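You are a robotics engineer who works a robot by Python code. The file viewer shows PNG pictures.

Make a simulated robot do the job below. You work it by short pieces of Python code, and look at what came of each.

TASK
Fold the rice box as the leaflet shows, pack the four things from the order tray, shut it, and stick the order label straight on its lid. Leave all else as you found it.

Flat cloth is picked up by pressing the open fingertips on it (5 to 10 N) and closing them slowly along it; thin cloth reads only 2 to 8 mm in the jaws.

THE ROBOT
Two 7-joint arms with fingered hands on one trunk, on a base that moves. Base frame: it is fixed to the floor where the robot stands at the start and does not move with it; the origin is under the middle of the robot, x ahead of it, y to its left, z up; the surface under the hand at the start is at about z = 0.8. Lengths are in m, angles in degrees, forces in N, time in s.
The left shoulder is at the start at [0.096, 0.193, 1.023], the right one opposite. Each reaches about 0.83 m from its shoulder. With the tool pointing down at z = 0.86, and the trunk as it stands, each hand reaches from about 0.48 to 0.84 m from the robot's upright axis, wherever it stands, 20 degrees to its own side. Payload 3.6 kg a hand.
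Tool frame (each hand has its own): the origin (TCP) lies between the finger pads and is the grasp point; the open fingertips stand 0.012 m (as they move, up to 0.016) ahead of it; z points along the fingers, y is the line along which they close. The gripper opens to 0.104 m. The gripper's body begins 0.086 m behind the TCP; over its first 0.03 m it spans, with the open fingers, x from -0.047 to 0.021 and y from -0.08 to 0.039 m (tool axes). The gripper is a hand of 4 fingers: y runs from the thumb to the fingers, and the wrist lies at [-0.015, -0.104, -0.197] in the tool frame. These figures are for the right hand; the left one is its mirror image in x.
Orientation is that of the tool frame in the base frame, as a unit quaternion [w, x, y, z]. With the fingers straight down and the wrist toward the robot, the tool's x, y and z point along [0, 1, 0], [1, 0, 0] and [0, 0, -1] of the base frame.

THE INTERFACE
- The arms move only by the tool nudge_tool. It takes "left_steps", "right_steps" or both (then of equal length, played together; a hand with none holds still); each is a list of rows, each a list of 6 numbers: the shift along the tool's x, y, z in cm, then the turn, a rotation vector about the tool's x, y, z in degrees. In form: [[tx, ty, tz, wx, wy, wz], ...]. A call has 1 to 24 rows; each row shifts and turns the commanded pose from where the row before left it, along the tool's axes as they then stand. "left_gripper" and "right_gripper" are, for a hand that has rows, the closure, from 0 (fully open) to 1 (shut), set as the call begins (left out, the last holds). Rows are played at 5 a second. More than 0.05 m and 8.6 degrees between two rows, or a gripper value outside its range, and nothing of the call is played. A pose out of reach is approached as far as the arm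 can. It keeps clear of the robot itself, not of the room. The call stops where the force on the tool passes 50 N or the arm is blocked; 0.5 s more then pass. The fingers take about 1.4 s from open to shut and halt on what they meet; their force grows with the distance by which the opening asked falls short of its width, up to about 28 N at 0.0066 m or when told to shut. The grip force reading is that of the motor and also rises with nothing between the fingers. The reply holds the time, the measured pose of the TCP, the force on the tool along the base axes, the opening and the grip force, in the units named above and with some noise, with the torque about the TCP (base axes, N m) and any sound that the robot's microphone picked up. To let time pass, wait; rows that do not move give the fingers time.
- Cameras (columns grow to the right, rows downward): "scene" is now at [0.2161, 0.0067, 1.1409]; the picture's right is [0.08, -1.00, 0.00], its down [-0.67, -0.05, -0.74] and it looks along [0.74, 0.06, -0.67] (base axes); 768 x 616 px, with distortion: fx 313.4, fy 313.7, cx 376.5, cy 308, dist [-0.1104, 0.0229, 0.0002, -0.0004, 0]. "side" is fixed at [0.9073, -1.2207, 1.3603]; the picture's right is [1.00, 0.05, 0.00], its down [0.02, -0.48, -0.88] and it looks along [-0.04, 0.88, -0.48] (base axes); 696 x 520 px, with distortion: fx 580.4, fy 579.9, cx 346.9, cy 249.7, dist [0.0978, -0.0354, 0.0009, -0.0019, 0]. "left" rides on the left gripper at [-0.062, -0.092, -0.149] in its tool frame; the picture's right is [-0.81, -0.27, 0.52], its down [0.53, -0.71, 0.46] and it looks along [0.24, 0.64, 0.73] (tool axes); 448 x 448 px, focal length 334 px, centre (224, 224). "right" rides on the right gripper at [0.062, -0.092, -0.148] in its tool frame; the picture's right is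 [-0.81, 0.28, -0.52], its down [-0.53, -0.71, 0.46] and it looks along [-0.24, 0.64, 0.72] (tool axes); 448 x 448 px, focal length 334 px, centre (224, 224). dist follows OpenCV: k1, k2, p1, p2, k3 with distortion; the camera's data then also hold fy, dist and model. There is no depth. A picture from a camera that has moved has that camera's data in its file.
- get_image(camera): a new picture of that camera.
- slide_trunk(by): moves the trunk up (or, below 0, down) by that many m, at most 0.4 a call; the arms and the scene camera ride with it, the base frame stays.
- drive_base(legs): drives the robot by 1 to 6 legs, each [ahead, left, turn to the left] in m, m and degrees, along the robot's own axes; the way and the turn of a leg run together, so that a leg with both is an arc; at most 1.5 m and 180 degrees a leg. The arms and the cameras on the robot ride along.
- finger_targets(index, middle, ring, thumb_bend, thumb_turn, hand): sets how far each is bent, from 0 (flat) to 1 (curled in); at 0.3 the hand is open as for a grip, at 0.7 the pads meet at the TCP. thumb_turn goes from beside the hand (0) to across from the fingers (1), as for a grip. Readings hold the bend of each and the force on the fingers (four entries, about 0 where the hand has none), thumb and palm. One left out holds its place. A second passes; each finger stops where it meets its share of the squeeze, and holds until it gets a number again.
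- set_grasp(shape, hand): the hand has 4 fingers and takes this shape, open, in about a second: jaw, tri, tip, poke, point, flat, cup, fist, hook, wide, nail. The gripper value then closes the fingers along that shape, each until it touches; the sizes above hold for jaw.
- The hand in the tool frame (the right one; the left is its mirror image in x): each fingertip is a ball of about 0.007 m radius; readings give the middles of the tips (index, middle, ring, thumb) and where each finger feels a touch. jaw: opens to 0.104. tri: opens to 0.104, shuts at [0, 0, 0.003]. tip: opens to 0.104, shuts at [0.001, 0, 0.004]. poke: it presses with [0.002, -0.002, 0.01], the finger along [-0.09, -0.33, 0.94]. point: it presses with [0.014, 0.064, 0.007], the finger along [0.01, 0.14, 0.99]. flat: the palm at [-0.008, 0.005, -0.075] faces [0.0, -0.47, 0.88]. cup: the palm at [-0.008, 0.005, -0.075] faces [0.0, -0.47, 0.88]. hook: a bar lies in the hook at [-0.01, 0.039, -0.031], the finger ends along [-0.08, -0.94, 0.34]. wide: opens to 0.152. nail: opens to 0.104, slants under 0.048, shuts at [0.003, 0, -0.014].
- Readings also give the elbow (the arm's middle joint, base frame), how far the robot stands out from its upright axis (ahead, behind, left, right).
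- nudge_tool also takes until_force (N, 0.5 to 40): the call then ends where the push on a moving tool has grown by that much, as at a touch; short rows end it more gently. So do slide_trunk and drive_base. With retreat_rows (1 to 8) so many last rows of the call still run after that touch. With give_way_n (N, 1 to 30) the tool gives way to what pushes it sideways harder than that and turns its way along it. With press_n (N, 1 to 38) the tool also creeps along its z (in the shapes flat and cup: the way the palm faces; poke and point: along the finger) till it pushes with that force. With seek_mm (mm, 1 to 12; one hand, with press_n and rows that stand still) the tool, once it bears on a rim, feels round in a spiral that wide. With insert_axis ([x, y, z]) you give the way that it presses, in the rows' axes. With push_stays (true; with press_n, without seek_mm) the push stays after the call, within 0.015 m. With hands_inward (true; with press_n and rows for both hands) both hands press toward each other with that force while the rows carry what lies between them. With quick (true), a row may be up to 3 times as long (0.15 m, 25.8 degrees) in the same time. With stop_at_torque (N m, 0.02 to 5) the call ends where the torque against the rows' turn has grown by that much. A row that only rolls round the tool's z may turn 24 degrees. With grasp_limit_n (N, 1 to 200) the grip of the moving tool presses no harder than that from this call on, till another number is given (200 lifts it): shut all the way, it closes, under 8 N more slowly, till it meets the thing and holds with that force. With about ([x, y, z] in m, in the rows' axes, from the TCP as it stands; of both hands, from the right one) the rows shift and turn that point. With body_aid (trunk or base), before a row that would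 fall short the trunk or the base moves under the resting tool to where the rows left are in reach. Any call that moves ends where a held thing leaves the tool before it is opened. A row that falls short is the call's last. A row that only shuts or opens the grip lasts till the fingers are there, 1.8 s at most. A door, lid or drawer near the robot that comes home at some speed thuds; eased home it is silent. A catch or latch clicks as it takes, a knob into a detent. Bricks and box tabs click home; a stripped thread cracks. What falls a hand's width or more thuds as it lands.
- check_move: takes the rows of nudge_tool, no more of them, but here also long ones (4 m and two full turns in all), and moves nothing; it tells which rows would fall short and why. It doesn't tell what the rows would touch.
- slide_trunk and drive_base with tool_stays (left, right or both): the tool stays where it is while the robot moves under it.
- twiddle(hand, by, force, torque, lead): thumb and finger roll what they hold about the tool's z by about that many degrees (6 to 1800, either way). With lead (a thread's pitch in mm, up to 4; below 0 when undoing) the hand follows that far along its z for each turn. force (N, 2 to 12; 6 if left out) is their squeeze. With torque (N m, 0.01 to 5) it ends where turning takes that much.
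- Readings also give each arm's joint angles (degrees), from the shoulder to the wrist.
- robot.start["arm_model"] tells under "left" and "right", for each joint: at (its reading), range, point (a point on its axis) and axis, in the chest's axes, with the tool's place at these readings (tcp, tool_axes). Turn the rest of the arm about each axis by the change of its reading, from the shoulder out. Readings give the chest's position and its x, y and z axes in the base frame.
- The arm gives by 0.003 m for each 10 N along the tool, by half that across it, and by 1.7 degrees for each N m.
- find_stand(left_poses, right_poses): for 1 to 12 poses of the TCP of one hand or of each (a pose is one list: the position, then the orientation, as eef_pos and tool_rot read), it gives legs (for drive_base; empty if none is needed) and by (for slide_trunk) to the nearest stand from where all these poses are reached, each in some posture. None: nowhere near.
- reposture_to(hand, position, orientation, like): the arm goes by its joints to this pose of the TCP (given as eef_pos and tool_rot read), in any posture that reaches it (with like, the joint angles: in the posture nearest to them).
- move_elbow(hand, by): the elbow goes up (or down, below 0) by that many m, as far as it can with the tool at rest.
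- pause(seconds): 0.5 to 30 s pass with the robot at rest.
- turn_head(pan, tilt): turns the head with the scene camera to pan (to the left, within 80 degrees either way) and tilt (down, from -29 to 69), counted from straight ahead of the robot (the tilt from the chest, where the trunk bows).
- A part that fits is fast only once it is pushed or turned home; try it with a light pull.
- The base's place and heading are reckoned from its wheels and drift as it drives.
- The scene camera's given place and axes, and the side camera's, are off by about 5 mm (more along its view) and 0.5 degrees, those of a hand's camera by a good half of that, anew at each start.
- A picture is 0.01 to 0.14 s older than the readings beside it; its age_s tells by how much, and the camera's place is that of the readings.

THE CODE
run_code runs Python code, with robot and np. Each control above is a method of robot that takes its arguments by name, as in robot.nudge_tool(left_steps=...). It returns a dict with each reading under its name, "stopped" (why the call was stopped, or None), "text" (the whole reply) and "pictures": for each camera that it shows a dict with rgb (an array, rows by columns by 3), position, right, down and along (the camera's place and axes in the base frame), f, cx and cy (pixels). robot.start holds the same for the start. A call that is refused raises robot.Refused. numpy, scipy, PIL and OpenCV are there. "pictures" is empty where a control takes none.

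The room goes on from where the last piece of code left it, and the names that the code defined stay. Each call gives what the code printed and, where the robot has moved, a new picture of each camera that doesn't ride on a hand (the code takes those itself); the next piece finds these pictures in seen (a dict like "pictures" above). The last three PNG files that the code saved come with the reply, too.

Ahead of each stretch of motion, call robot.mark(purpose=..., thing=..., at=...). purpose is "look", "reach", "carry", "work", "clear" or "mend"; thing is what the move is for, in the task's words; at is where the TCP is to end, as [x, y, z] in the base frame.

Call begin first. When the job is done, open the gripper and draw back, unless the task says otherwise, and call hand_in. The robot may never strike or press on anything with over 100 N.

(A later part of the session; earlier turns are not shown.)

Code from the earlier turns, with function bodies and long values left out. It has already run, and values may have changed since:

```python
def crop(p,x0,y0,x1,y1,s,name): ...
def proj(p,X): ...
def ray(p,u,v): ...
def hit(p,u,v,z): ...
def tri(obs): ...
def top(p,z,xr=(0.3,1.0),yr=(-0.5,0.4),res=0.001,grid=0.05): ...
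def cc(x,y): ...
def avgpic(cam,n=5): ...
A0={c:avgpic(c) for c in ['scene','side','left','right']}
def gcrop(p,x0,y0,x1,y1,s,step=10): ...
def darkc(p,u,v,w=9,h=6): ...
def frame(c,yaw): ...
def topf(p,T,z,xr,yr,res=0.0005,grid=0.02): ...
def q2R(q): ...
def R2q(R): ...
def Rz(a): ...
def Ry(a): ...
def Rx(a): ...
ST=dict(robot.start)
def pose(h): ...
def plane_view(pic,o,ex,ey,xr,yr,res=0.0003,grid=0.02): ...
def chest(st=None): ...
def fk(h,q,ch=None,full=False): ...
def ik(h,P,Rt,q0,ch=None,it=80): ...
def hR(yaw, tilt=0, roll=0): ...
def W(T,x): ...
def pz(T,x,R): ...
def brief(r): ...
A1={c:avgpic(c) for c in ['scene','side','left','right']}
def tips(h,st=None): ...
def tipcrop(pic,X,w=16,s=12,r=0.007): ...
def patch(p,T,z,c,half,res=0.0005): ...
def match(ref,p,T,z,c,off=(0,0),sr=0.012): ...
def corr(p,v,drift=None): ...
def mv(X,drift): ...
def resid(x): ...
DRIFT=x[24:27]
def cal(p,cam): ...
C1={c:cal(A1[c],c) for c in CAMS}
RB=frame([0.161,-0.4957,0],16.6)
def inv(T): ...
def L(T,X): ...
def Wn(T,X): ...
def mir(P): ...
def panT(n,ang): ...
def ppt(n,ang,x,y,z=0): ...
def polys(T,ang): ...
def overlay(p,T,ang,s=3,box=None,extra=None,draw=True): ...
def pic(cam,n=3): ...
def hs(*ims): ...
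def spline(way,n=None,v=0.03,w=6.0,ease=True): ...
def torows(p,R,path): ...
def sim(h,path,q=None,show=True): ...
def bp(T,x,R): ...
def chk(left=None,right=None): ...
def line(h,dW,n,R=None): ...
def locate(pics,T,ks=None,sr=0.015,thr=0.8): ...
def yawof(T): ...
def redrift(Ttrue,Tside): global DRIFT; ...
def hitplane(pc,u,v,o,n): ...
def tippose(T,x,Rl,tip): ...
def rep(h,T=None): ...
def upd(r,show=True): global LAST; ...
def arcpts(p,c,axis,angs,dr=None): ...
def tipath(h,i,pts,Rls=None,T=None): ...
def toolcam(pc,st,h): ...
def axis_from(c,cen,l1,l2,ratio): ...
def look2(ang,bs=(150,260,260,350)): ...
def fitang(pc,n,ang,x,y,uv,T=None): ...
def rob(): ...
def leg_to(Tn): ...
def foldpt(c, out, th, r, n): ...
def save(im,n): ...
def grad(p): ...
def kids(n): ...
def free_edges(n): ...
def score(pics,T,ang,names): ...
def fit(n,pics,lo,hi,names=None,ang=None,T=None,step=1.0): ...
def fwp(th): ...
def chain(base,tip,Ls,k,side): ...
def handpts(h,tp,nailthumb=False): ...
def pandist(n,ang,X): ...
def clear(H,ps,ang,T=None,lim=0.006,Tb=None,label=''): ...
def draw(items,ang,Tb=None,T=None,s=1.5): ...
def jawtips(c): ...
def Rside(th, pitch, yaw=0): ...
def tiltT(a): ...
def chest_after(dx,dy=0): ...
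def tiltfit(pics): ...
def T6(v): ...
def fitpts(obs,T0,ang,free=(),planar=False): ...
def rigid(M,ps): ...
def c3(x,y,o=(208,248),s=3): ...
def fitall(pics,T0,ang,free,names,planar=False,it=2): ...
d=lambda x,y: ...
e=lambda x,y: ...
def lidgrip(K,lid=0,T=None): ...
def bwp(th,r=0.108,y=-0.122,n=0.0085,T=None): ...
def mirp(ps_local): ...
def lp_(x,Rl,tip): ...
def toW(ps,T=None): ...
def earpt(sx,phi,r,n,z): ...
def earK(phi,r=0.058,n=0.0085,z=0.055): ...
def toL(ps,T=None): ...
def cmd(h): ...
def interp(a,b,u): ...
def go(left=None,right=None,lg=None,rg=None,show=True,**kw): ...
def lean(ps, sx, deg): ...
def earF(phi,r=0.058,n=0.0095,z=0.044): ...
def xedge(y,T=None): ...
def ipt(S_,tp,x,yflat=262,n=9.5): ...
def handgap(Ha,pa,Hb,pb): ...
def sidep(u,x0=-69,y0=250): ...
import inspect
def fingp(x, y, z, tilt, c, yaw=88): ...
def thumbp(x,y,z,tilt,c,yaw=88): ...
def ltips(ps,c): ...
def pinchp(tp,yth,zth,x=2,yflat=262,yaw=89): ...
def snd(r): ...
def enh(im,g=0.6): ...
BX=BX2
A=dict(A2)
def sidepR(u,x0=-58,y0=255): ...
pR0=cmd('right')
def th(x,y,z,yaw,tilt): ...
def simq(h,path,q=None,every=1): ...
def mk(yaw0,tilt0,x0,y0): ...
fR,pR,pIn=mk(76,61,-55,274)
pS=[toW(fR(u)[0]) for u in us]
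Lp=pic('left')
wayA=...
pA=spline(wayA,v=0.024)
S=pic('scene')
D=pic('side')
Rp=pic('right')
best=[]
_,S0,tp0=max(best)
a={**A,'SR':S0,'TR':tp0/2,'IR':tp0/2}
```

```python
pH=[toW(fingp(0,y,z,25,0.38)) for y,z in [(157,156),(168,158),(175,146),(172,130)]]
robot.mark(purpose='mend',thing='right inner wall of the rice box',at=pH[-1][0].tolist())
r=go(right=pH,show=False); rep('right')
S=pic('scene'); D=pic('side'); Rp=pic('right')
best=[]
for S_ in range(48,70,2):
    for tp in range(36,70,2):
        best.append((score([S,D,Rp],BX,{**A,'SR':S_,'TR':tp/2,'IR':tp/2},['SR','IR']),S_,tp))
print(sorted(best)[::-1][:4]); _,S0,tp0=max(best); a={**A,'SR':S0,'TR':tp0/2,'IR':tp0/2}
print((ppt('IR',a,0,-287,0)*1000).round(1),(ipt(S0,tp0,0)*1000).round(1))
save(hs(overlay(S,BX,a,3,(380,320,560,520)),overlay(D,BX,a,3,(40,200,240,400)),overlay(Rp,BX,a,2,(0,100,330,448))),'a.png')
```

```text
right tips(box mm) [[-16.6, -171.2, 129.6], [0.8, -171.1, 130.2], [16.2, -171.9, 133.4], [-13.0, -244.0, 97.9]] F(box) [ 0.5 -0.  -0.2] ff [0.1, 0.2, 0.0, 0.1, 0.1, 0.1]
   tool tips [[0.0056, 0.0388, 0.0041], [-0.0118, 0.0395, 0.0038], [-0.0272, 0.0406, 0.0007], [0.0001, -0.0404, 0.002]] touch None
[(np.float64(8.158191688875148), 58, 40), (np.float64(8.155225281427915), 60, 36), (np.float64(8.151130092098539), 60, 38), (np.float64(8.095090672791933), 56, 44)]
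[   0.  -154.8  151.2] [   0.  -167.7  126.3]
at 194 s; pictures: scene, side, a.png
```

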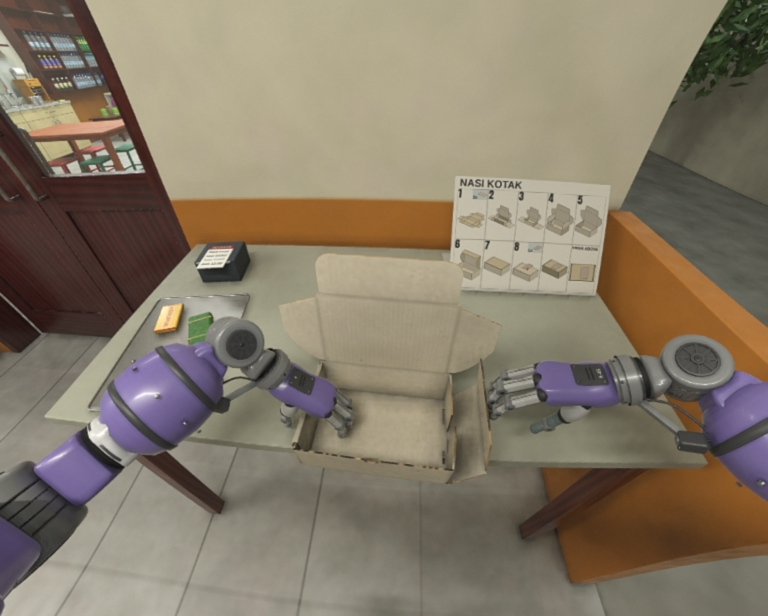

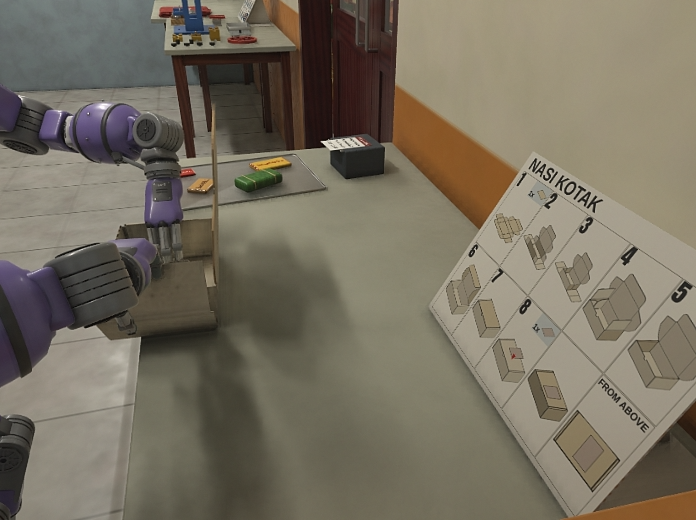

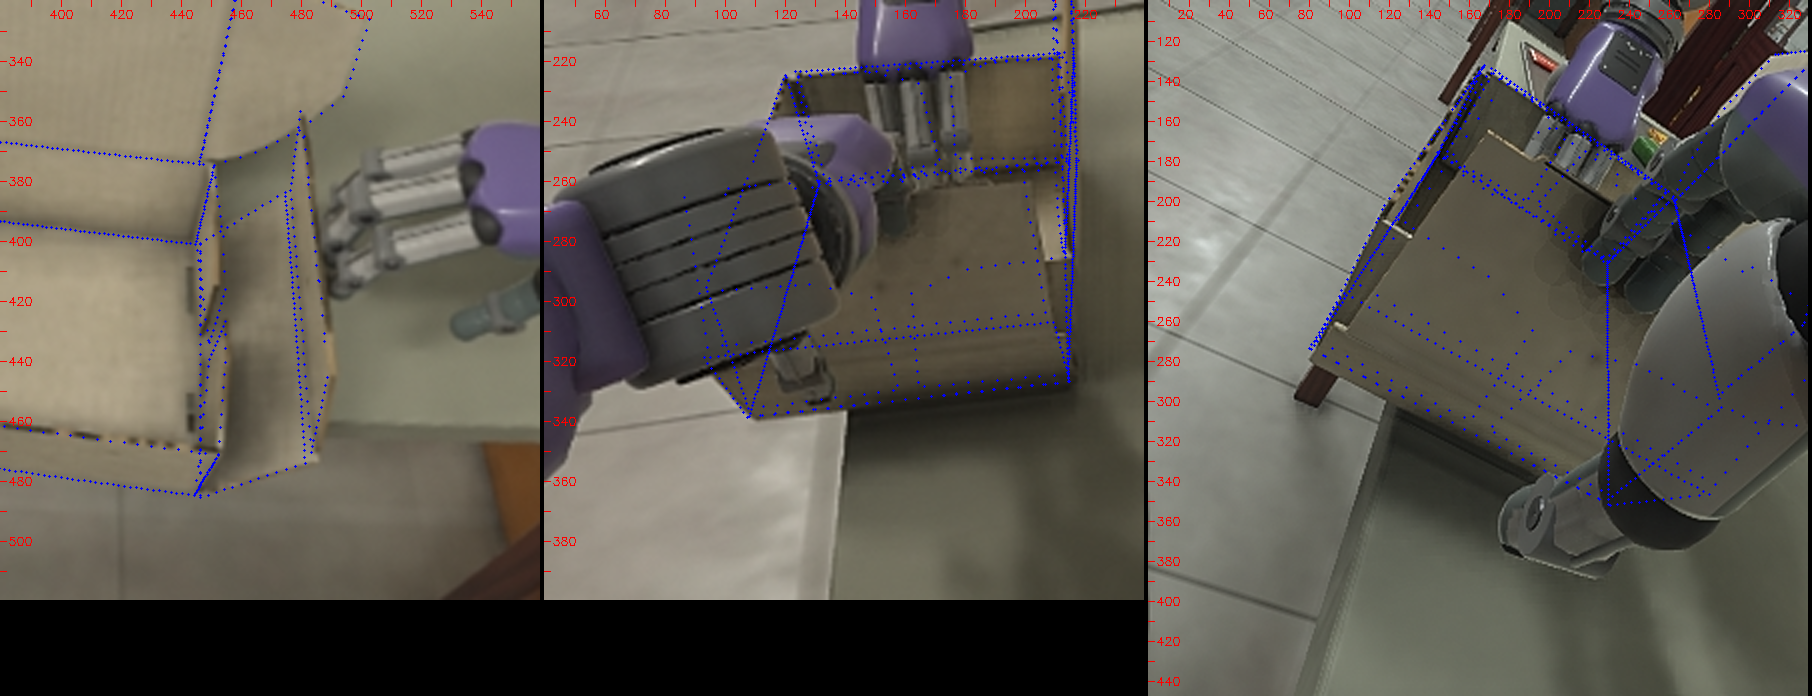

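```python
wayB=[pose('right')]+[toW(p) for p in [fingp(0,135,127,25,0.38),fingp(0,98,113,25,0.38),fingp(0,72,96,25,0.38,89),fingp(0,64,84,24,0.38,89)]]
pB=spline(wayB,v=0.018)
steps=[pinchp(116,137,45,x=0),pinchp(134,136,38,x=0,yflat=265),pinchp(150,135.5,30,x=0,yflat=267),pinchp(162,135.5,28,x=0,yflat=264)]
robot.mark(purpose='work',thing='right inner wall of the rice box',at=toW(steps[-1][0])[0].tolist())
def sounds(r):
    return [l for l in r['text'].split('\n') if not l.startswith(('left','right','time','trunk','robot','stands','chest','head'))]
r=go(right=pB,show=False); rep('right')
for ps,c,t in steps:
    if r['stopped'] or max(ST['right_finger forces'])>13: break
    r=go(right=[toW(ps)],rg=float(c),show=False); rep('right'); print(round(c,2),sounds(r))
brief(r)
S=pic('scene'); Lp=pic('left'); Rp=pic('right')
a={**A,'SR':90,'TR':81,'IR':81}
save(hs(overlay(S,BX,a,4,(370,340,520,500),draw=False),overlay(Lp,BX,a,3,(0,0,280,200),draw=False)),'a.png')
```

```text
right tips(box mm) [[-17.8, -64.8, 85.0], [-0.8, -64.3, 86.1], [15.0, -65.3, 89.0], [-13.7, -138.2, 54.7]] F(box) [0.2 0.7 0.9] ff [0.0, 1.6, 0.0, 0.1, 0.0, 0.1]
   tool tips [[0.0056, 0.0388, 0.0041], [-0.0113, 0.04, 0.0035], [-0.0272, 0.0406, 0.0007], [0.0001, -0.0404, 0.002]] touch [None, [-0.009, 0.0401, 0.0114], None, None]
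right tips(box mm) [[-15.7, -61.8, 64.7], [1.1, -62.8, 64.0], [18.9, -62.7, 67.3], [-11.0, -135.5, 45.9]] F(box) [ 0.3 -0.2  2.3] ff [0.1, 1.6, 0.0, 0.1, 0.0, 0.0]
   tool tips [[0.0061, 0.0379, 0.0042], [-0.0107, 0.0371, 0.0047], [-0.0285, 0.0384, 0.0016], [-0.0002, -0.0381, 0.0027]] touch [None, [-0.0146, 0.0371, 0.012], None, None]
0.42 []
right tips(box mm) [[-17.0, -69.7, 47.4], [0.7, -68.9, 47.8], [16.9, -71.6, 50.7], [-12.1, -134.0, 41.0]] F(box) [1.  1.1 1.9] ff [1.5, 0.8, 0.0, 0.0, 0.5, 0.0]
   tool tips [[0.0061, 0.034, 0.0043], [-0.0116, 0.0352, 0.0039], [-0.0278, 0.0331, 0.0007], [0.0001, -0.0305, 0.0026]] touch [[0.0061, 0.0303, 0.0078], [-0.0127, 0.0328, 0.0101], None, [-0.0001, -0.0222, 0.0035]]
0.49 []
right tips(box mm) [[-18.1, -76.6, 32.4], [-0.5, -75.5, 31.6], [16.7, -78.6, 34.1], [-11.8, -130.8, 30.8]] F(box) [ 0.1 -1.4  3.2] ff [1.8, 0.0, 0.6, 0.1, 2.7, 0.1]
   tool tips [[0.0067, 0.0296, 0.0033], [-0.0108, 0.0309, 0.0041], [-0.0281, 0.0282, 0.0015], [-0.0004, -0.0245, 0.0032]] touch [[0.0058, 0.0238, 0.0066], None, [-0.0283, 0.0229, 0.0029], [-0.0005, -0.0197, 0.0022]]
0.6 []
right tips(box mm) [[-16.6, -93.0, 27.7], [0.1, -90.6, 27.6], [17.6, -92.0, 30.9], [-10.8, -131.2, 29.3]] F(box) [-0.5 -6.2  4. ] ff [2.3, 0.2, 0.0, 0.1, 8.6, 0.1]
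   tool tips [[0.0062, 0.0209, 0.0031], [-0.0105, 0.0236, 0.0032], [-0.028, 0.0224, -0.0001], [-0.0003, -0.0172, 0.0021]] touch [[0.0061, 0.0157, 0.005], None, None, [-0.0005, -0.0116, 0.0016]]
0.7 []
t=199.5 stopped: None | right joints allow a turn about the tool's z of: [150.0, -170.0]
  left [ 0.522 -0.257  0.819] F [-2.3, 2.4, 14.9] open 0.0828 ff [0.0, 14.8, 0.0, 0.0, 0.1, 0.0] q [48, 41, -36, 101, 76, -78, -60]
  right [ 0.573 -0.478  0.835] F [0.8, -6.2, 4.0] open 0.0314 ff [2.3, 0.2, 0.0, 0.1, 8.6, 0.1] q [57, 42, -52, 108, 73, -66, -39]
at 200 s; pictures: scene, side, a.png
```

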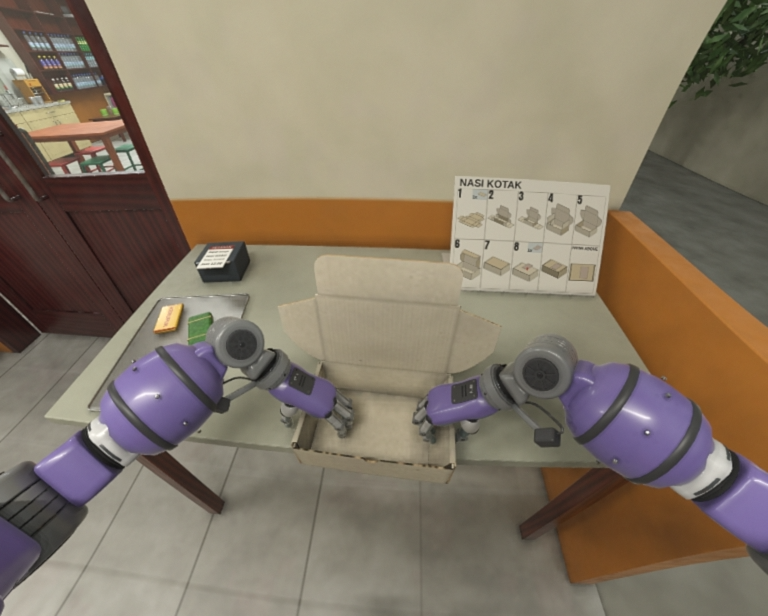

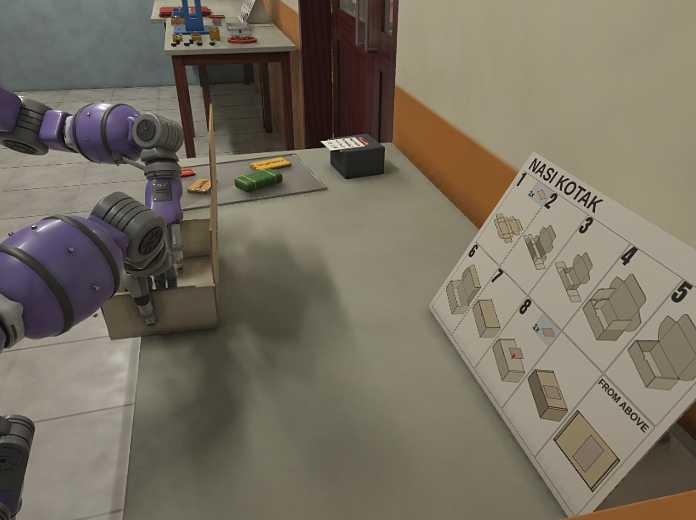

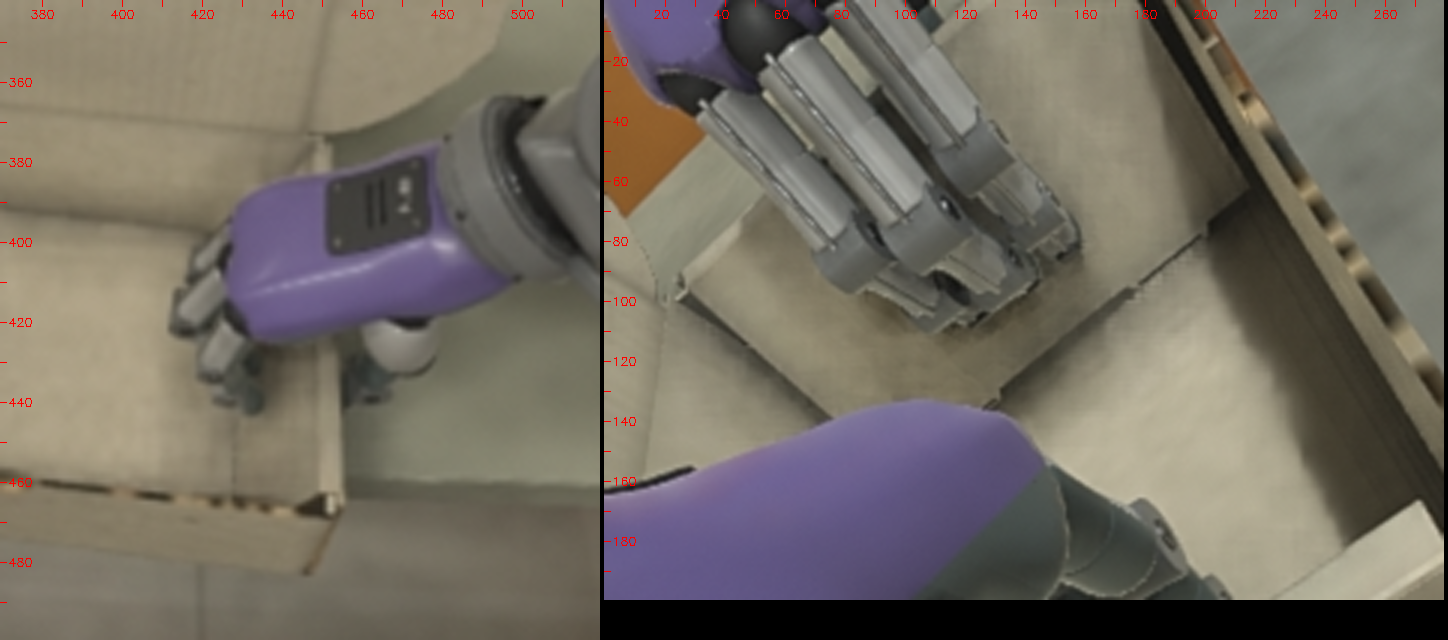

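```python
fin=lp_(np.array([-11,-119.5,31.5])/1000,hR(89,0),[0,0,0])
robot.mark(purpose='work',thing='right inner wall of the rice box',at=toW(fin)[0].tolist())
r=go(right=[toW(fin)]*7,right_from=cmd('right'),rg=1.0,show=False); rep('right'); print(sounds(r)); brief(r)
g=robot.get_image(camera='left'); print(g['text'][:300])
S=pic('scene'); Lp=pic('left',6); Rp=pic('right')
save(hs(overlay(S,BX,a,4,(370,340,520,500),draw=False),enh(gcrop(Lp,100,20,240,150,7))),'a.png')
```

```text
right tips(box mm) [[-17.7, -109.0, 29.7], [-0.6, -107.3, 31.1], [15.5, -106.1, 33.0], [-11.9, -127.4, 30.2]] F(box) [ 0.4 -6.3  0.2] ff [10.5, 3.6, 0.6, 0.0, 21.2, 0.0]
   tool tips [[0.0057, 0.011, 0.0023], [-0.0114, 0.013, 0.001], [-0.0274, 0.0144, -0.0008], [-0.0004, -0.0073, 0.0019]] touch [[0.0052, 0.0064, 0.0022], [-0.0118, 0.007, 0.0011], [-0.0276, 0.0076, -0.0007], [0.0016, -0.0028, 0.0014]]
[]
t=201.6 stopped: None | right joints allow a turn about the tool's z of: [150.0, -170.0]
  left [ 0.522 -0.257  0.819] F [-0.9, 2.9, 15.7] open 0.0823 ff [0.1, 14.9, 0.0, 0.0, 0.0, 0.0] q [48, 41, -36, 101, 76, -78, -60]
  right [ 0.573 -0.485  0.836] F [1.7, -6.1, 0.2] open 0.0146 ff [10.5, 3.6, 0.6, 0.0, 21.2, 0.0] q [56, 43, -52, 108, 74, -65, -40]
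taken
at 202 s; pictures: scene, side, a.png
```

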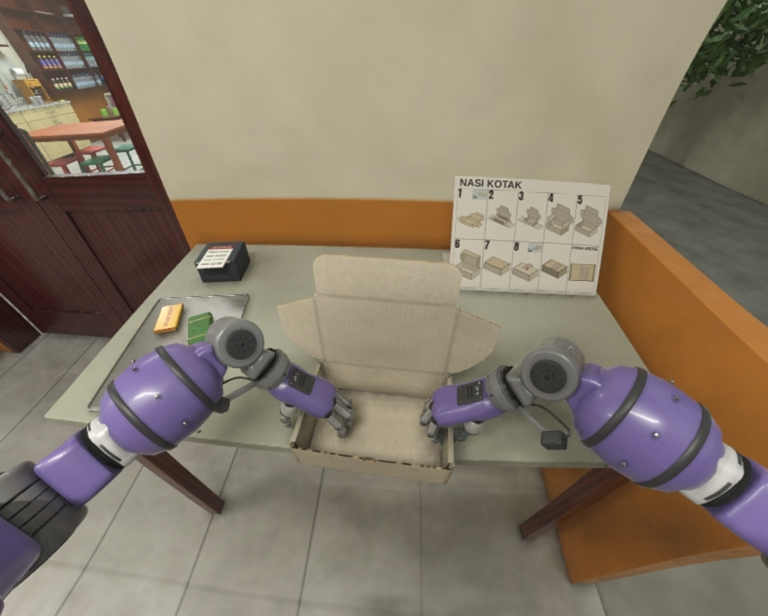

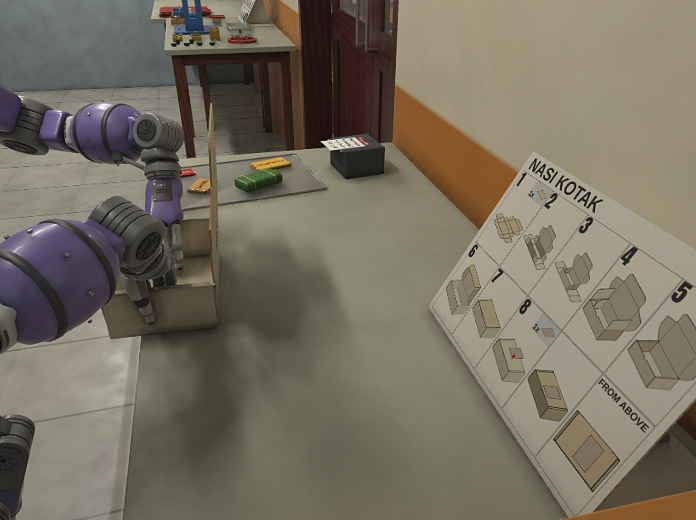

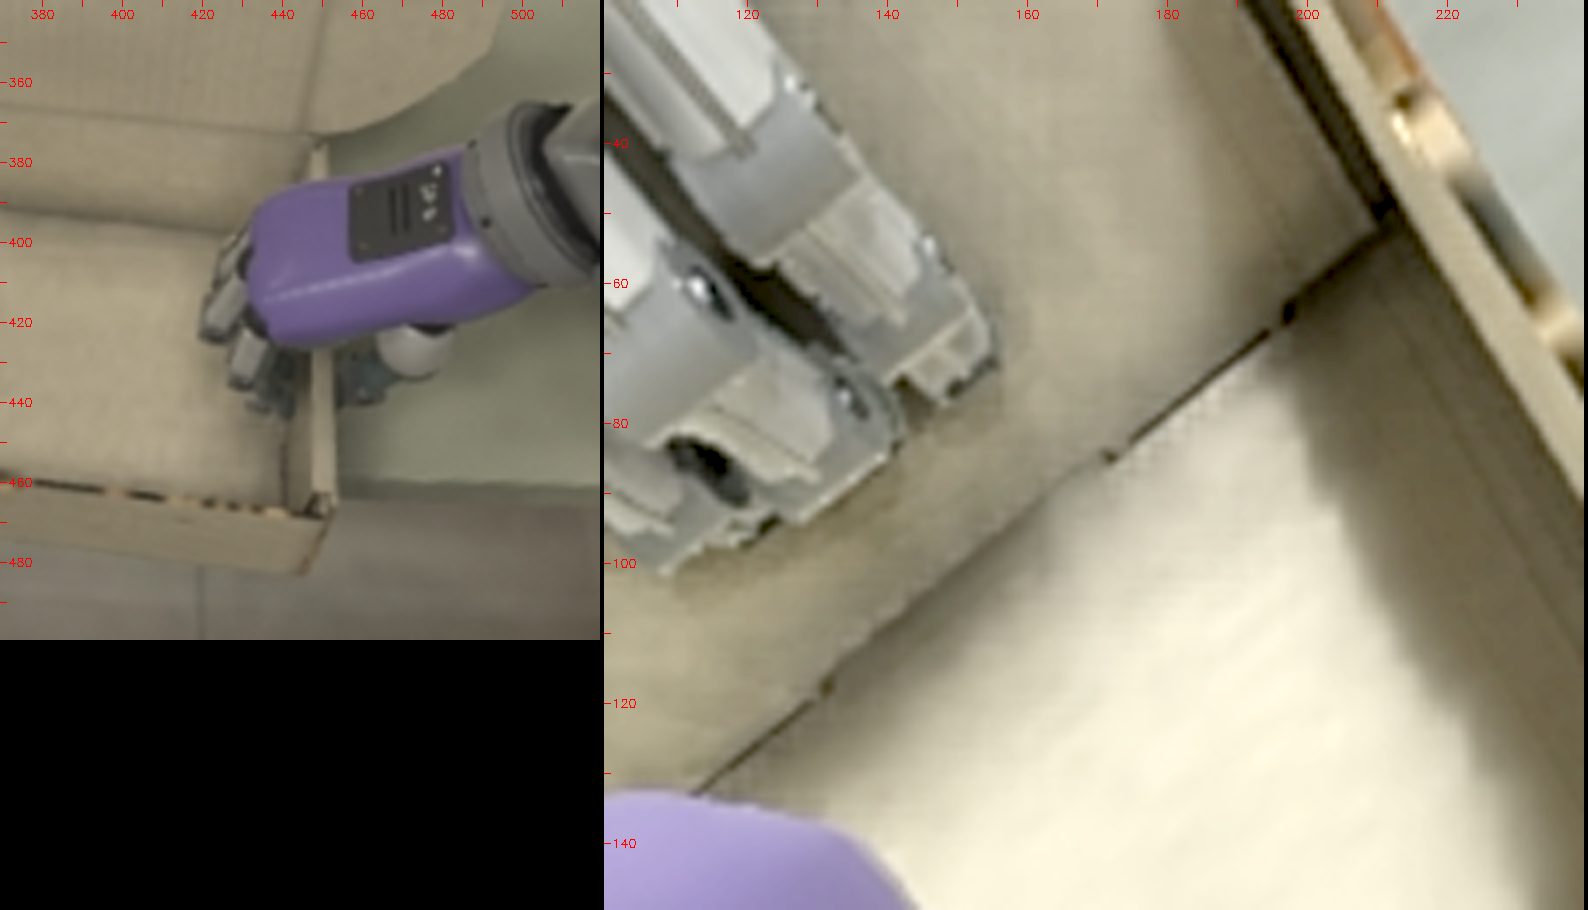

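```python
Lp0=Lp
fin=lp_(np.array([-11,-122.5,31.0])/1000,hR(89,0),[0,0,0])
r=go(right=[toW(fin)]*3,right_from=cmd('right'),show=False); rep('right'); print(sounds(r)); brief(r)
Lp=pic('left',6)
save(hs(enh(gcrop(Lp0,110,40,220,140,8)),enh(gcrop(Lp,110,40,220,140,8))),'a.png')
```

```text
right tips(box mm) [[-17.0, -110.6, 28.3], [-0.1, -109.4, 28.7], [15.9, -110.5, 31.8], [-10.9, -129.7, 29.0]] F(box) [-2.3 -1.8  0.2] ff [11.4, 5.1, 3.8, 0.1, 21.4, 0.1]
   tool tips [[0.0059, 0.0118, 0.0026], [-0.0109, 0.0132, 0.0022], [-0.027, 0.0123, -0.0009], [-0.0004, -0.0073, 0.0019]] touch [[0.0051, 0.0067, 0.0014], [-0.0104, 0.0076, 0.0021], [-0.0278, 0.007, -0.0006], [0.0, -0.0022, 0.0005]]
[]
t=202.7 stopped: None | right joints allow a turn about the tool's z of: [150.0, -170.0]
  left [ 0.523 -0.258  0.818] F [-0.6, 3.3, 16.1] open 0.0833 ff [0.0, 16.1, 0.0, 0.1, 0.0, 0.1] q [48, 41, -36, 101, 76, -78, -60]
  right [ 0.574 -0.487  0.835] F [-1.9, -2.2, 0.2] open 0.0129 ff [11.4, 5.1, 3.8, 0.1, 21.4, 0.1] q [56, 43, -51, 108, 75, -65, -41]
at 203 s; pictures: scene, side, a.png
```

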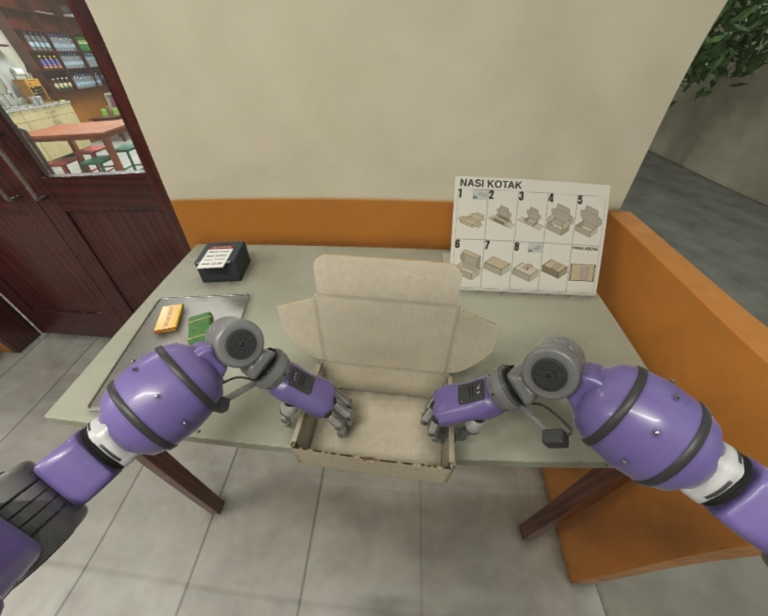

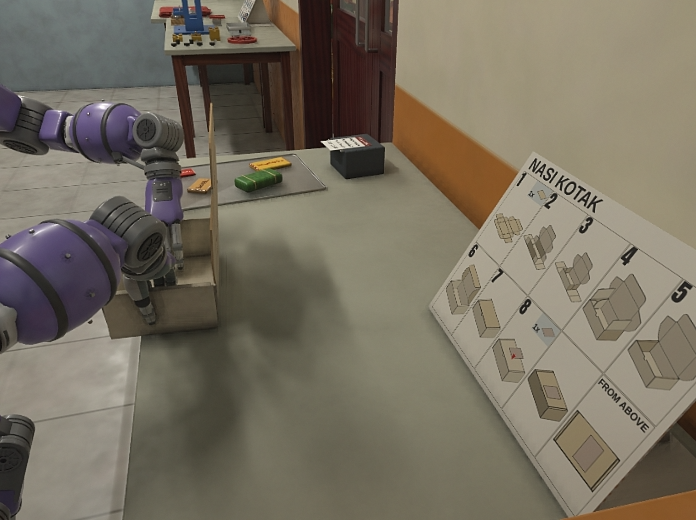

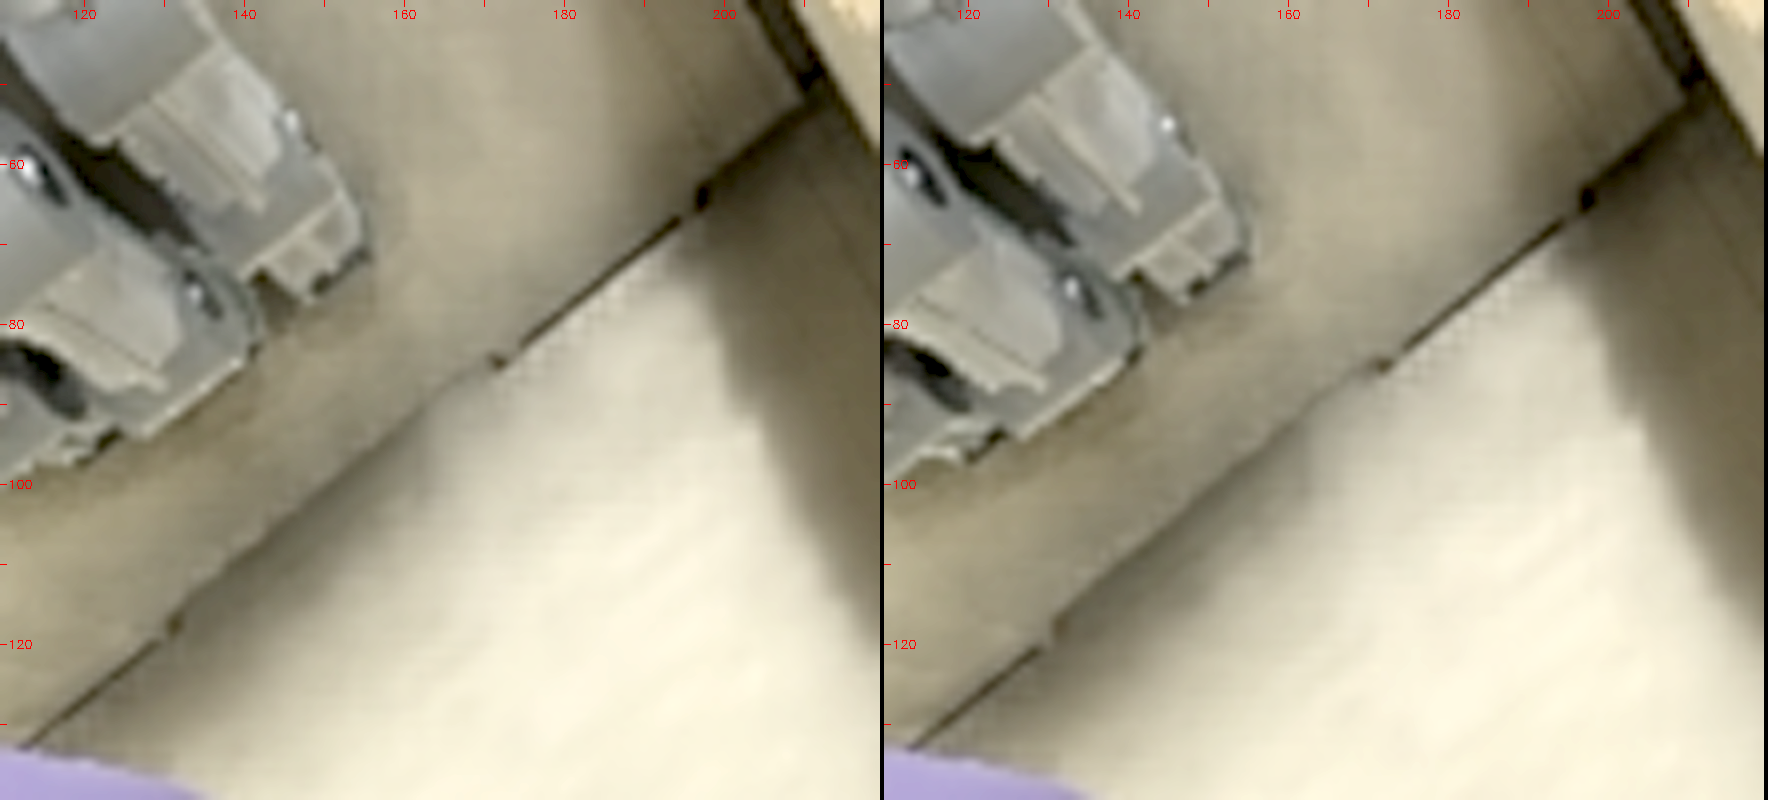

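```python
for n in ['A0','A1','C1']:
    v=globals()[n]; print(n,type(v), (v['rgb'].shape, np.round(v['position'],3)) if isinstance(v,dict) and 'rgb' in v else list(v.keys()) if isinstance(v,dict) else None)
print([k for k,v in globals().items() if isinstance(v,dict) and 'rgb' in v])
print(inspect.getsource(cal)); print(DRIFT)
D=pic('side',8); S=pic('scene',6)
T0=RB.copy(); T0[2,3]=0
print(RB.round(3))
save(hs(topf(D,T0,0.815,(0.38,0.82),(0.33,0.70),0.0006),topf(S,T0,0.815,(0.38,0.82),(0.33,0.70),0.0006)),'a.png')
save(gcrop(D,170,125,400,215,8),'b.png')
```

```text
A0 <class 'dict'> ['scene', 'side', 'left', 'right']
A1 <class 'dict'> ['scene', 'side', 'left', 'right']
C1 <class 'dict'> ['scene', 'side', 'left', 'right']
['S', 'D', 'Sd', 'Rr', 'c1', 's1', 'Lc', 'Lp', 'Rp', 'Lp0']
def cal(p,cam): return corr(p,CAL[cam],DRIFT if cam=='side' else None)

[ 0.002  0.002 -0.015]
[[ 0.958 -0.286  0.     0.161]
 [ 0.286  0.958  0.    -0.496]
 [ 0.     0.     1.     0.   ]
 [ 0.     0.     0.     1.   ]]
at 203 s; pictures: a.png, b.png
```

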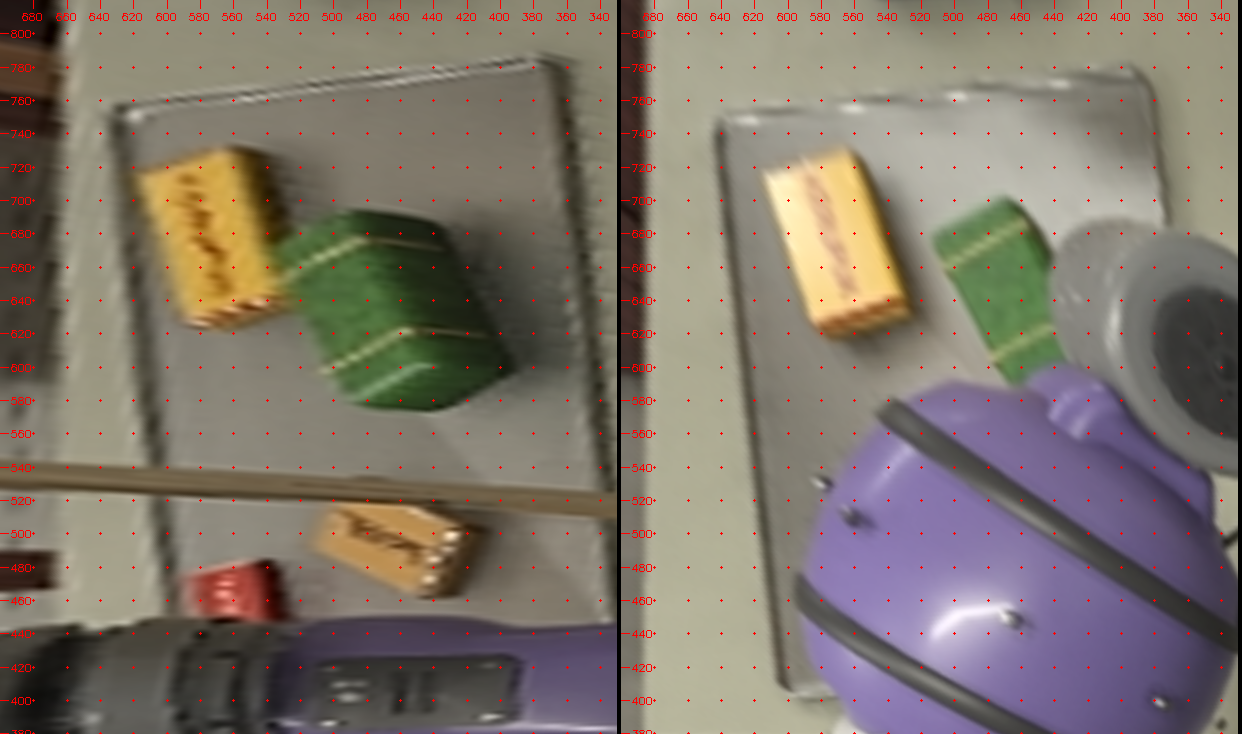

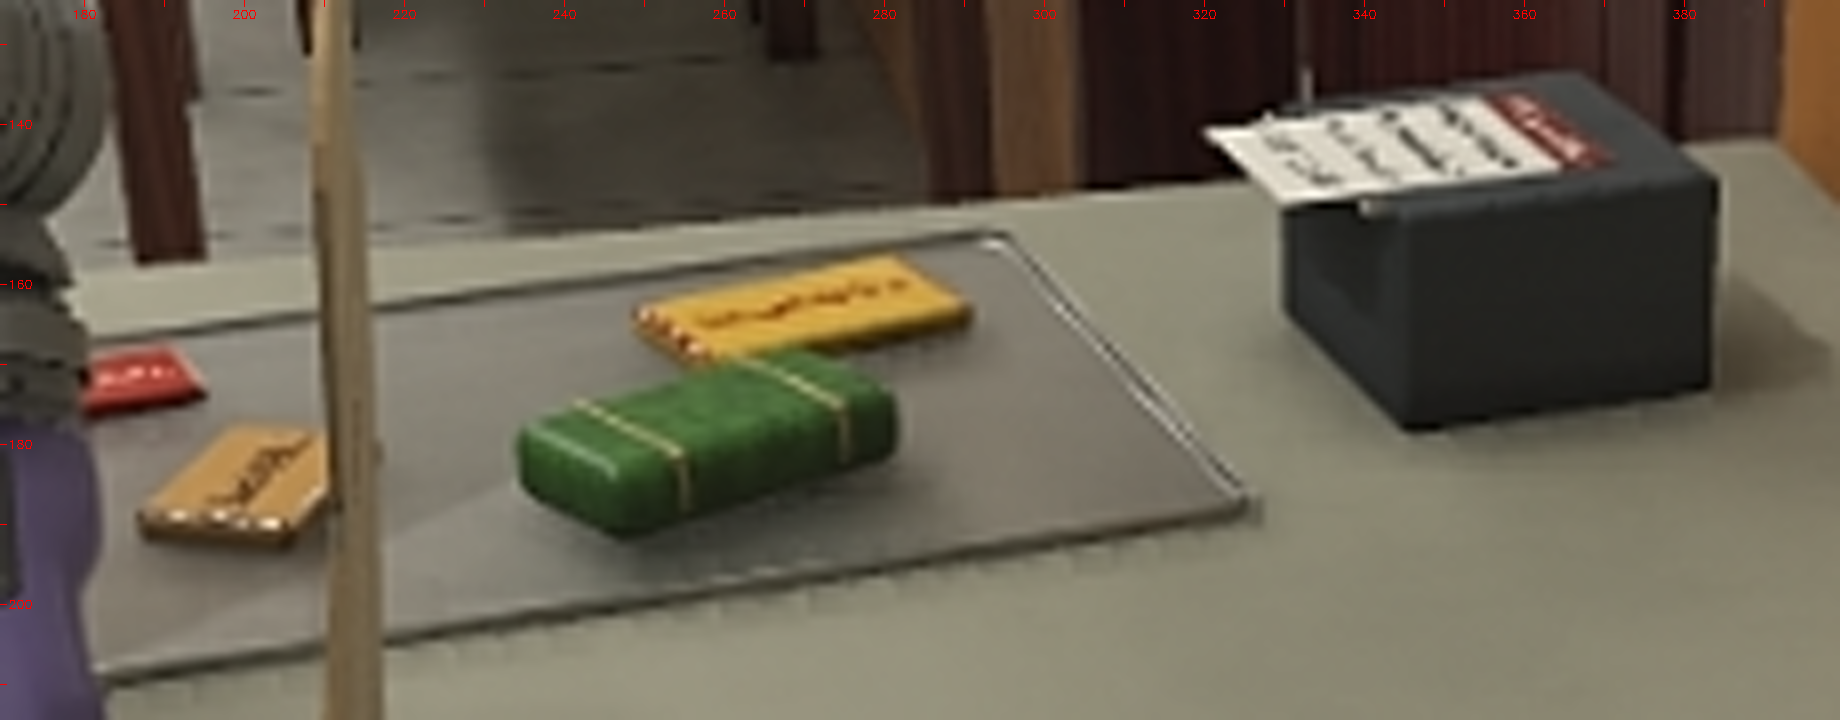

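```python
A.update(SR=90,TR=90,IR=90,eFR=90,eKR=90,eFL=90,eKL=90)
S=pic('scene'); D=pic('side'); Lp=pic('left'); Rp=pic('right')
BX,A=fitall([S,D],BX,A,['F','K','lid'],['F','K','lid','tuck','wL','wR','SR','SL'],planar=True)
print('box RB',L(RB,BX[:3,3]).round(4),yawof(BX)-16.6)
def rbp(x,y,z,yaw,tilt=0,roll=0): return (W(RB,[x,y,z]),RB[:3,:3]@hR(yaw,tilt,roll))
c0=L(RB,BX[:3,3]); y0=yawof(BX)-16.6
def boxT(x,y,yaw):
    T=np.eye(4); T[:3,:3]=RB[:3,:3]@Rz(yaw); T[:3,3]=W(RB,[x,y,0.804]); return T
def held(ps,T0,T1):
    M=T1@inv(T0); return (W(M,ps[0]),M[:3,:3]@ps[1])
pl=pose('left'); pr=pose('right')
wayL=[cmd('left'),(pl[0]+[0,0,0.06],pl[1]),(pl[0]+RB[:3,:3]@[0,0.012,0.112],pl[1]),rbp(0.47,0.25,0.965,-82),rbp(0.56,0.37,0.95,-74)]
pL=spline(wayL,v=0.03); n=len(pL)
BXn=boxT(0.505,c0[1],-0.7)
u=np.clip((np.arange(1,n+1)-4)/(n-4),0,1); u=u*u*(3-2*u)
pRr=[held((pr[0]+[0,0,0.0005],pr[1]),BX,boxT(c0[0]+(0.505-c0[0])*k,c0[1],y0+(-0.7-y0)*k)) for k in u]
print(n); sim('left',pL); sim('right',pRr); chk(left=pL,right=pRr)
HLo=handpts('left',jawtips(0.2))
for ps in pL[:7]: clear(HLo,ps,A,lim=0.008)
```

```text
score 11.9 {'F': 85.6, 'K': 85.9, 'lid': 0.8} moved [2.5 1.9 0. ] 0.37
box RB [0.422 0.013 0.804] -4.405774892115039
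16
left worst 0.0 max step 10 end [ 87.  48. -44.  43.  96. -91. -85.]
right worst 0.0 max step 3 end [ 69.  34. -56.  83.  85. -69. -57.]
every row is in reach
left fingertips at the last pose, as now bent (base frame): [[0.612, -0.027, 0.944], [0.627, -0.017, 0.943], [0.642, -0.009, 0.947], [0.565, 0.059, 0.947]]
right fingertips at the last pose, as now bent (base frame): [[0.655, -0.451, 0.832], [0.67, -0.446, 0.832], [0.685, -0.442, 0.835], [0.664, -0.468, 0.833]]
at 203 s; pictures: scene, side
```

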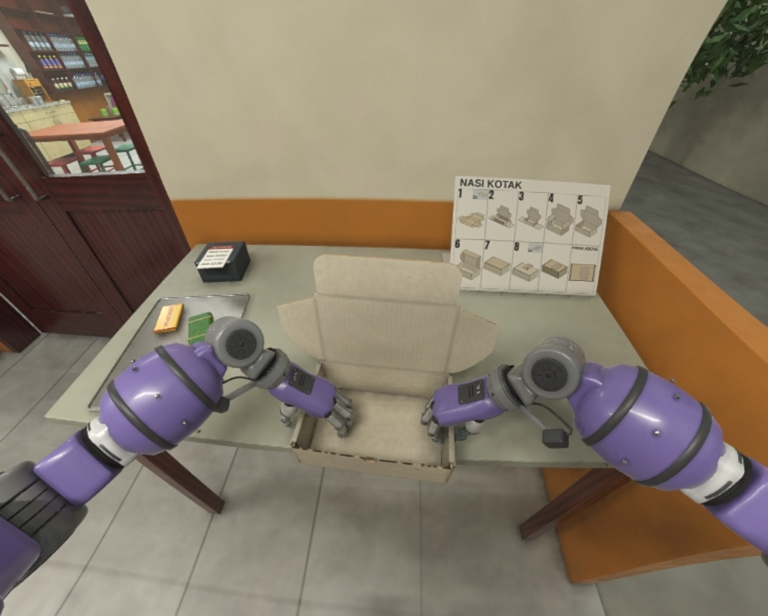

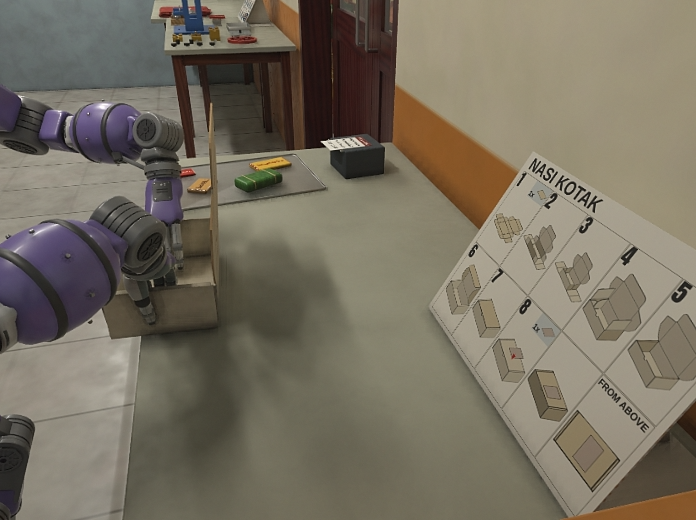

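```python
cp,cR=chest(); Tr=rob(); cpl=L(Tr,cp); cRl=Tr[:3,:3].T@cR
print('chest in robot frame',cpl.round(3),'shoulder',L(Tr,fk('left',ST['left_joint angles'],None,True)[2][1]).round(3))
print(robot.start['text'][:1500])
def chestat(x,y,hd,dz=0):
    T=np.eye(4); T[:3,:3]=RB[:3,:3]@Rz(hd); T[:3,3]=W(RB,[x,y,dz]); return W(T,cpl),T[:3,:3]@cRl
qL0=[48,41,-36,101,76,-78,-60]
print(hR(-90,0,15).round(2))
tg={'ker':(0.68,0.575,0.815,-73,0,0),'kerR':(0.68,0.575,0.815,-73,0,15),'kerR-':(0.68,0.575,0.815,-73,0,-15),'par':(0.635,0.455,0.825,-68,0,0),'tem':(0.49,0.46,0.812,-25,0,0),'sam':(0.455,0.56,0.81,-80,0,0),'boxR':(0.53,0.07,0.82,-90,0,0),'boxRup':(0.52,0.07,0.93,-90,0,0),'boxL':(0.53,0.175,0.82,-90,0,0),'lab':(0.84,0.5,0.885,0,70,0)}
for st in [(0.02,0.12,0),(0.05,0.2,0),(0.04,0.28,0),(0.08,0.17,0)]:
    ch=chestat(*st); out=[]
    for k,v in tg.items():
        P,R=rbp(*v); q,e,a_=ik('left',P,R,qL0,ch); out.append('%s:%d%s'%(k,q[3],'' if e<0.002 else '(%d)'%(e*1000)))
    print(st,' '.join(out))
```

```text
chest in robot frame [0.035 0.002 1.23 ] shoulder [0.054 0.195 1.222]
time: 0.0
left_eef_pos: [0.4712, 0.1793, 1.0769]
left_tool_rot: [0.0, 0.707, 0.707, 0.0]
left_ft_force: [0.1, -0.1, 0.4]
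left_torque: [0.0, 0.01, -0.01]
left_opening: 0.1038
left_finger_force: 0.1
left_shape: jaw
left_bend: [0.3, 0.3, 0.3, 0.3, 0.97]
left_finger forces: [0.0, 0.1, 0.0, 0.0, 0.0, 0.0]
left_fingertips: [[-0.0065, 0.0578, 0.0024], [0.0107, 0.0589, 0.0039], [0.0287, 0.0596, -0.0003], [0.0, -0.0594, 0.0023]]
left_joint angles: [138.2, 47.6, -50.2, 115.6, 82.5, -115.2, 60.4]
left_elbow: [0.3149, 0.4071, 1.0866]
right_eef_pos: [0.4495, -0.1809, 1.0518]
right_tool_rot: [0.0, 0.707, 0.707, 0.0]
right_ft_force: [-0.8, 0.9, 0.7]
right_torque: [-0.01, -0.03, -0.02]
right_opening: 0.1038
right_finger_force: 0.1
right_shape: jaw
right_bend: [0.3, 0.3, 0.3, 0.3, 0.97]
right_finger forces: [0.0, 0.0, 0.1, 0.1, 0.0, 0.1]
right_fingertips: [[0.0057, 0.0584, 0.0034], [-0.0109, 0.0593, 0.0043], [-0.0278, 0.06, 0.0002], [-0.0006, -0.059, 0.0021]]
right_joint angles: [134.2, 50.5, -47.8, 123.3, -96.0, 115.2, -115.4]
right_elbow: [0.307, -0.419, 1.0681]
trunk travel left (down, up): [-0.25, 0.286]
robot x, y, heading: [0.0006, 0.0019, 0.1]
stands out: [0.547, 0.292, 0.484, 0.495]
chest position: [0.08, 0.0003, 1.0336]
chest axes: [[0.8012, 0.0, -0.5984], [0.0, 1.0, 0.0], [0.5984, 0.0, 0.8012]]
head pan, tilt: [4.5, 42.0]
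[[ 0.97  0.    0.26]
 [ 0.   -1.    0.  ]
 [ 0.26  0.   -0.97]]
(0.02, 0.12, 0) ker:5(103) kerR:5(69) kerR-:5(141) par:5(16) tem:97 sam:55 boxR:67 boxRup:81 boxL:73 lab:14(84)
(0.05, 0.2, 0) ker:5(51) kerR:5(12) kerR-:5(90) par:50 tem:111 sam:82 boxR:66 boxRup:81 boxL:79 lab:14(41)
(0.04, 0.28, 0) ker:5(33) kerR:31 kerR-:5(73) par:54 tem:113 sam:92 boxR:43 boxRup:63 boxL:67 lab:6(43)
(0.08, 0.17, 0) ker:5(41) kerR:11 kerR-:5(80) par:58 tem:114 sam:83 boxR:80 boxRup:93 boxL:89 lab:14(23)
at 203 s; pictures: none, as the robot has not moved
```

```python
def chestat(x,y,hd,dz=0):
    k=-dz/0.197; c=np.array([0.035+0.045*k,0,1.23+dz]); pitch=23.1+13.7*k
    T=np.eye(4); T[:3,:3]=RB[:3,:3]@Rz(hd); T[:3,3]=W(RB,[x,y,0]); return W(T,c),T[:3,:3]@Ry(pitch)
print(chestat(0,0,0)[1].round(2),cR.round(2))
tg={'ker':(0.68,0.575,0.815,-73,0,0),'kerR':(0.68,0.575,0.815,-73,0,15),'par':(0.635,0.455,0.825,-68,0,0),'tem':(0.49,0.46,0.812,-25,0,0),'temUp':(0.49,0.46,0.92,-25,0,0),'sam':(0.455,0.56,0.81,-80,0,0),'boxR':(0.56,0.07,0.82,-90,0,0),'boxRup':(0.55,0.07,0.93,-90,0,0),'box0up':(0.55,0.07,0.93,0,0,0),'boxL':(0.56,0.175,0.82,-90,0,0),'lab':(0.84,0.5,0.885,0,70,0)}
for st in [(0.05,0.15,0,-0.12),(0.05,0.2,0,-0.12),(0.05,0.15,0,-0.17),(0.08,0.15,0,-0.12),(0.08,0.2,0,-0.08),(0.03,0.2,0,-0.15)]:
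    ch=chestat(*st); out=[]
    for k,v in tg.items():
        P,R=rbp(*v); q,e,a_=ik('left',P,R,qL0,ch); out.append('%s:%d%s'%(k,q[3],'' if e<0.002 else '(%d)'%(e*1000)))
    print(st,' '.join(out))
Rp=pic('right'); Lp=pic('left')
save(hs(A0['side']['rgb'],A1['side']['rgb']),'a.png'); save(hs(A1['scene']['rgb'],C1['scene']['rgb']),'b.png')
```

```text
[[ 0.88 -0.29  0.38]
 [ 0.26  0.96  0.11]
 [-0.39  0.    0.92]] [[ 0.89 -0.27  0.38]
 [ 0.25  0.96  0.11]
 [-0.39 -0.    0.92]]
(0.05, 0.15, 0, -0.12) ker:8(26) kerR:35 par:67 tem:123 temUp:126 sam:90 boxR:84 boxRup:89 box0up:105 boxL:92 lab:46
(0.05, 0.2, 0, -0.12) ker:8(8) kerR:52 par:74 tem:128 temUp:131 sam:99 boxR:78 boxRup:83 box0up:96 boxL:89 lab:54
(0.05, 0.15, 0, -0.17) ker:14(16) kerR:46 par:73 tem:127 temUp:126 sam:94 boxR:89 boxRup:90 box0up:106 boxL:97 lab:61
(0.08, 0.15, 0, -0.12) ker:8(8) kerR:52 par:77 tem:128 temUp:131 sam:95 boxR:92 boxRup:97 box0up:111 boxL:100 lab:60
(0.08, 0.2, 0, -0.08) ker:18 kerR:57 par:78 tem:129 temUp:135 sam:100 boxR:81 boxRup:89 box0up:101 boxL:92 lab:53
(0.03, 0.2, 0, -0.15) ker:4(15) kerR:48 par:70 tem:127 temUp:128 sam:98 boxR:75 boxRup:78 box0up:93 boxL:86 lab:54
at 203 s; pictures: a.png, b.png
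```

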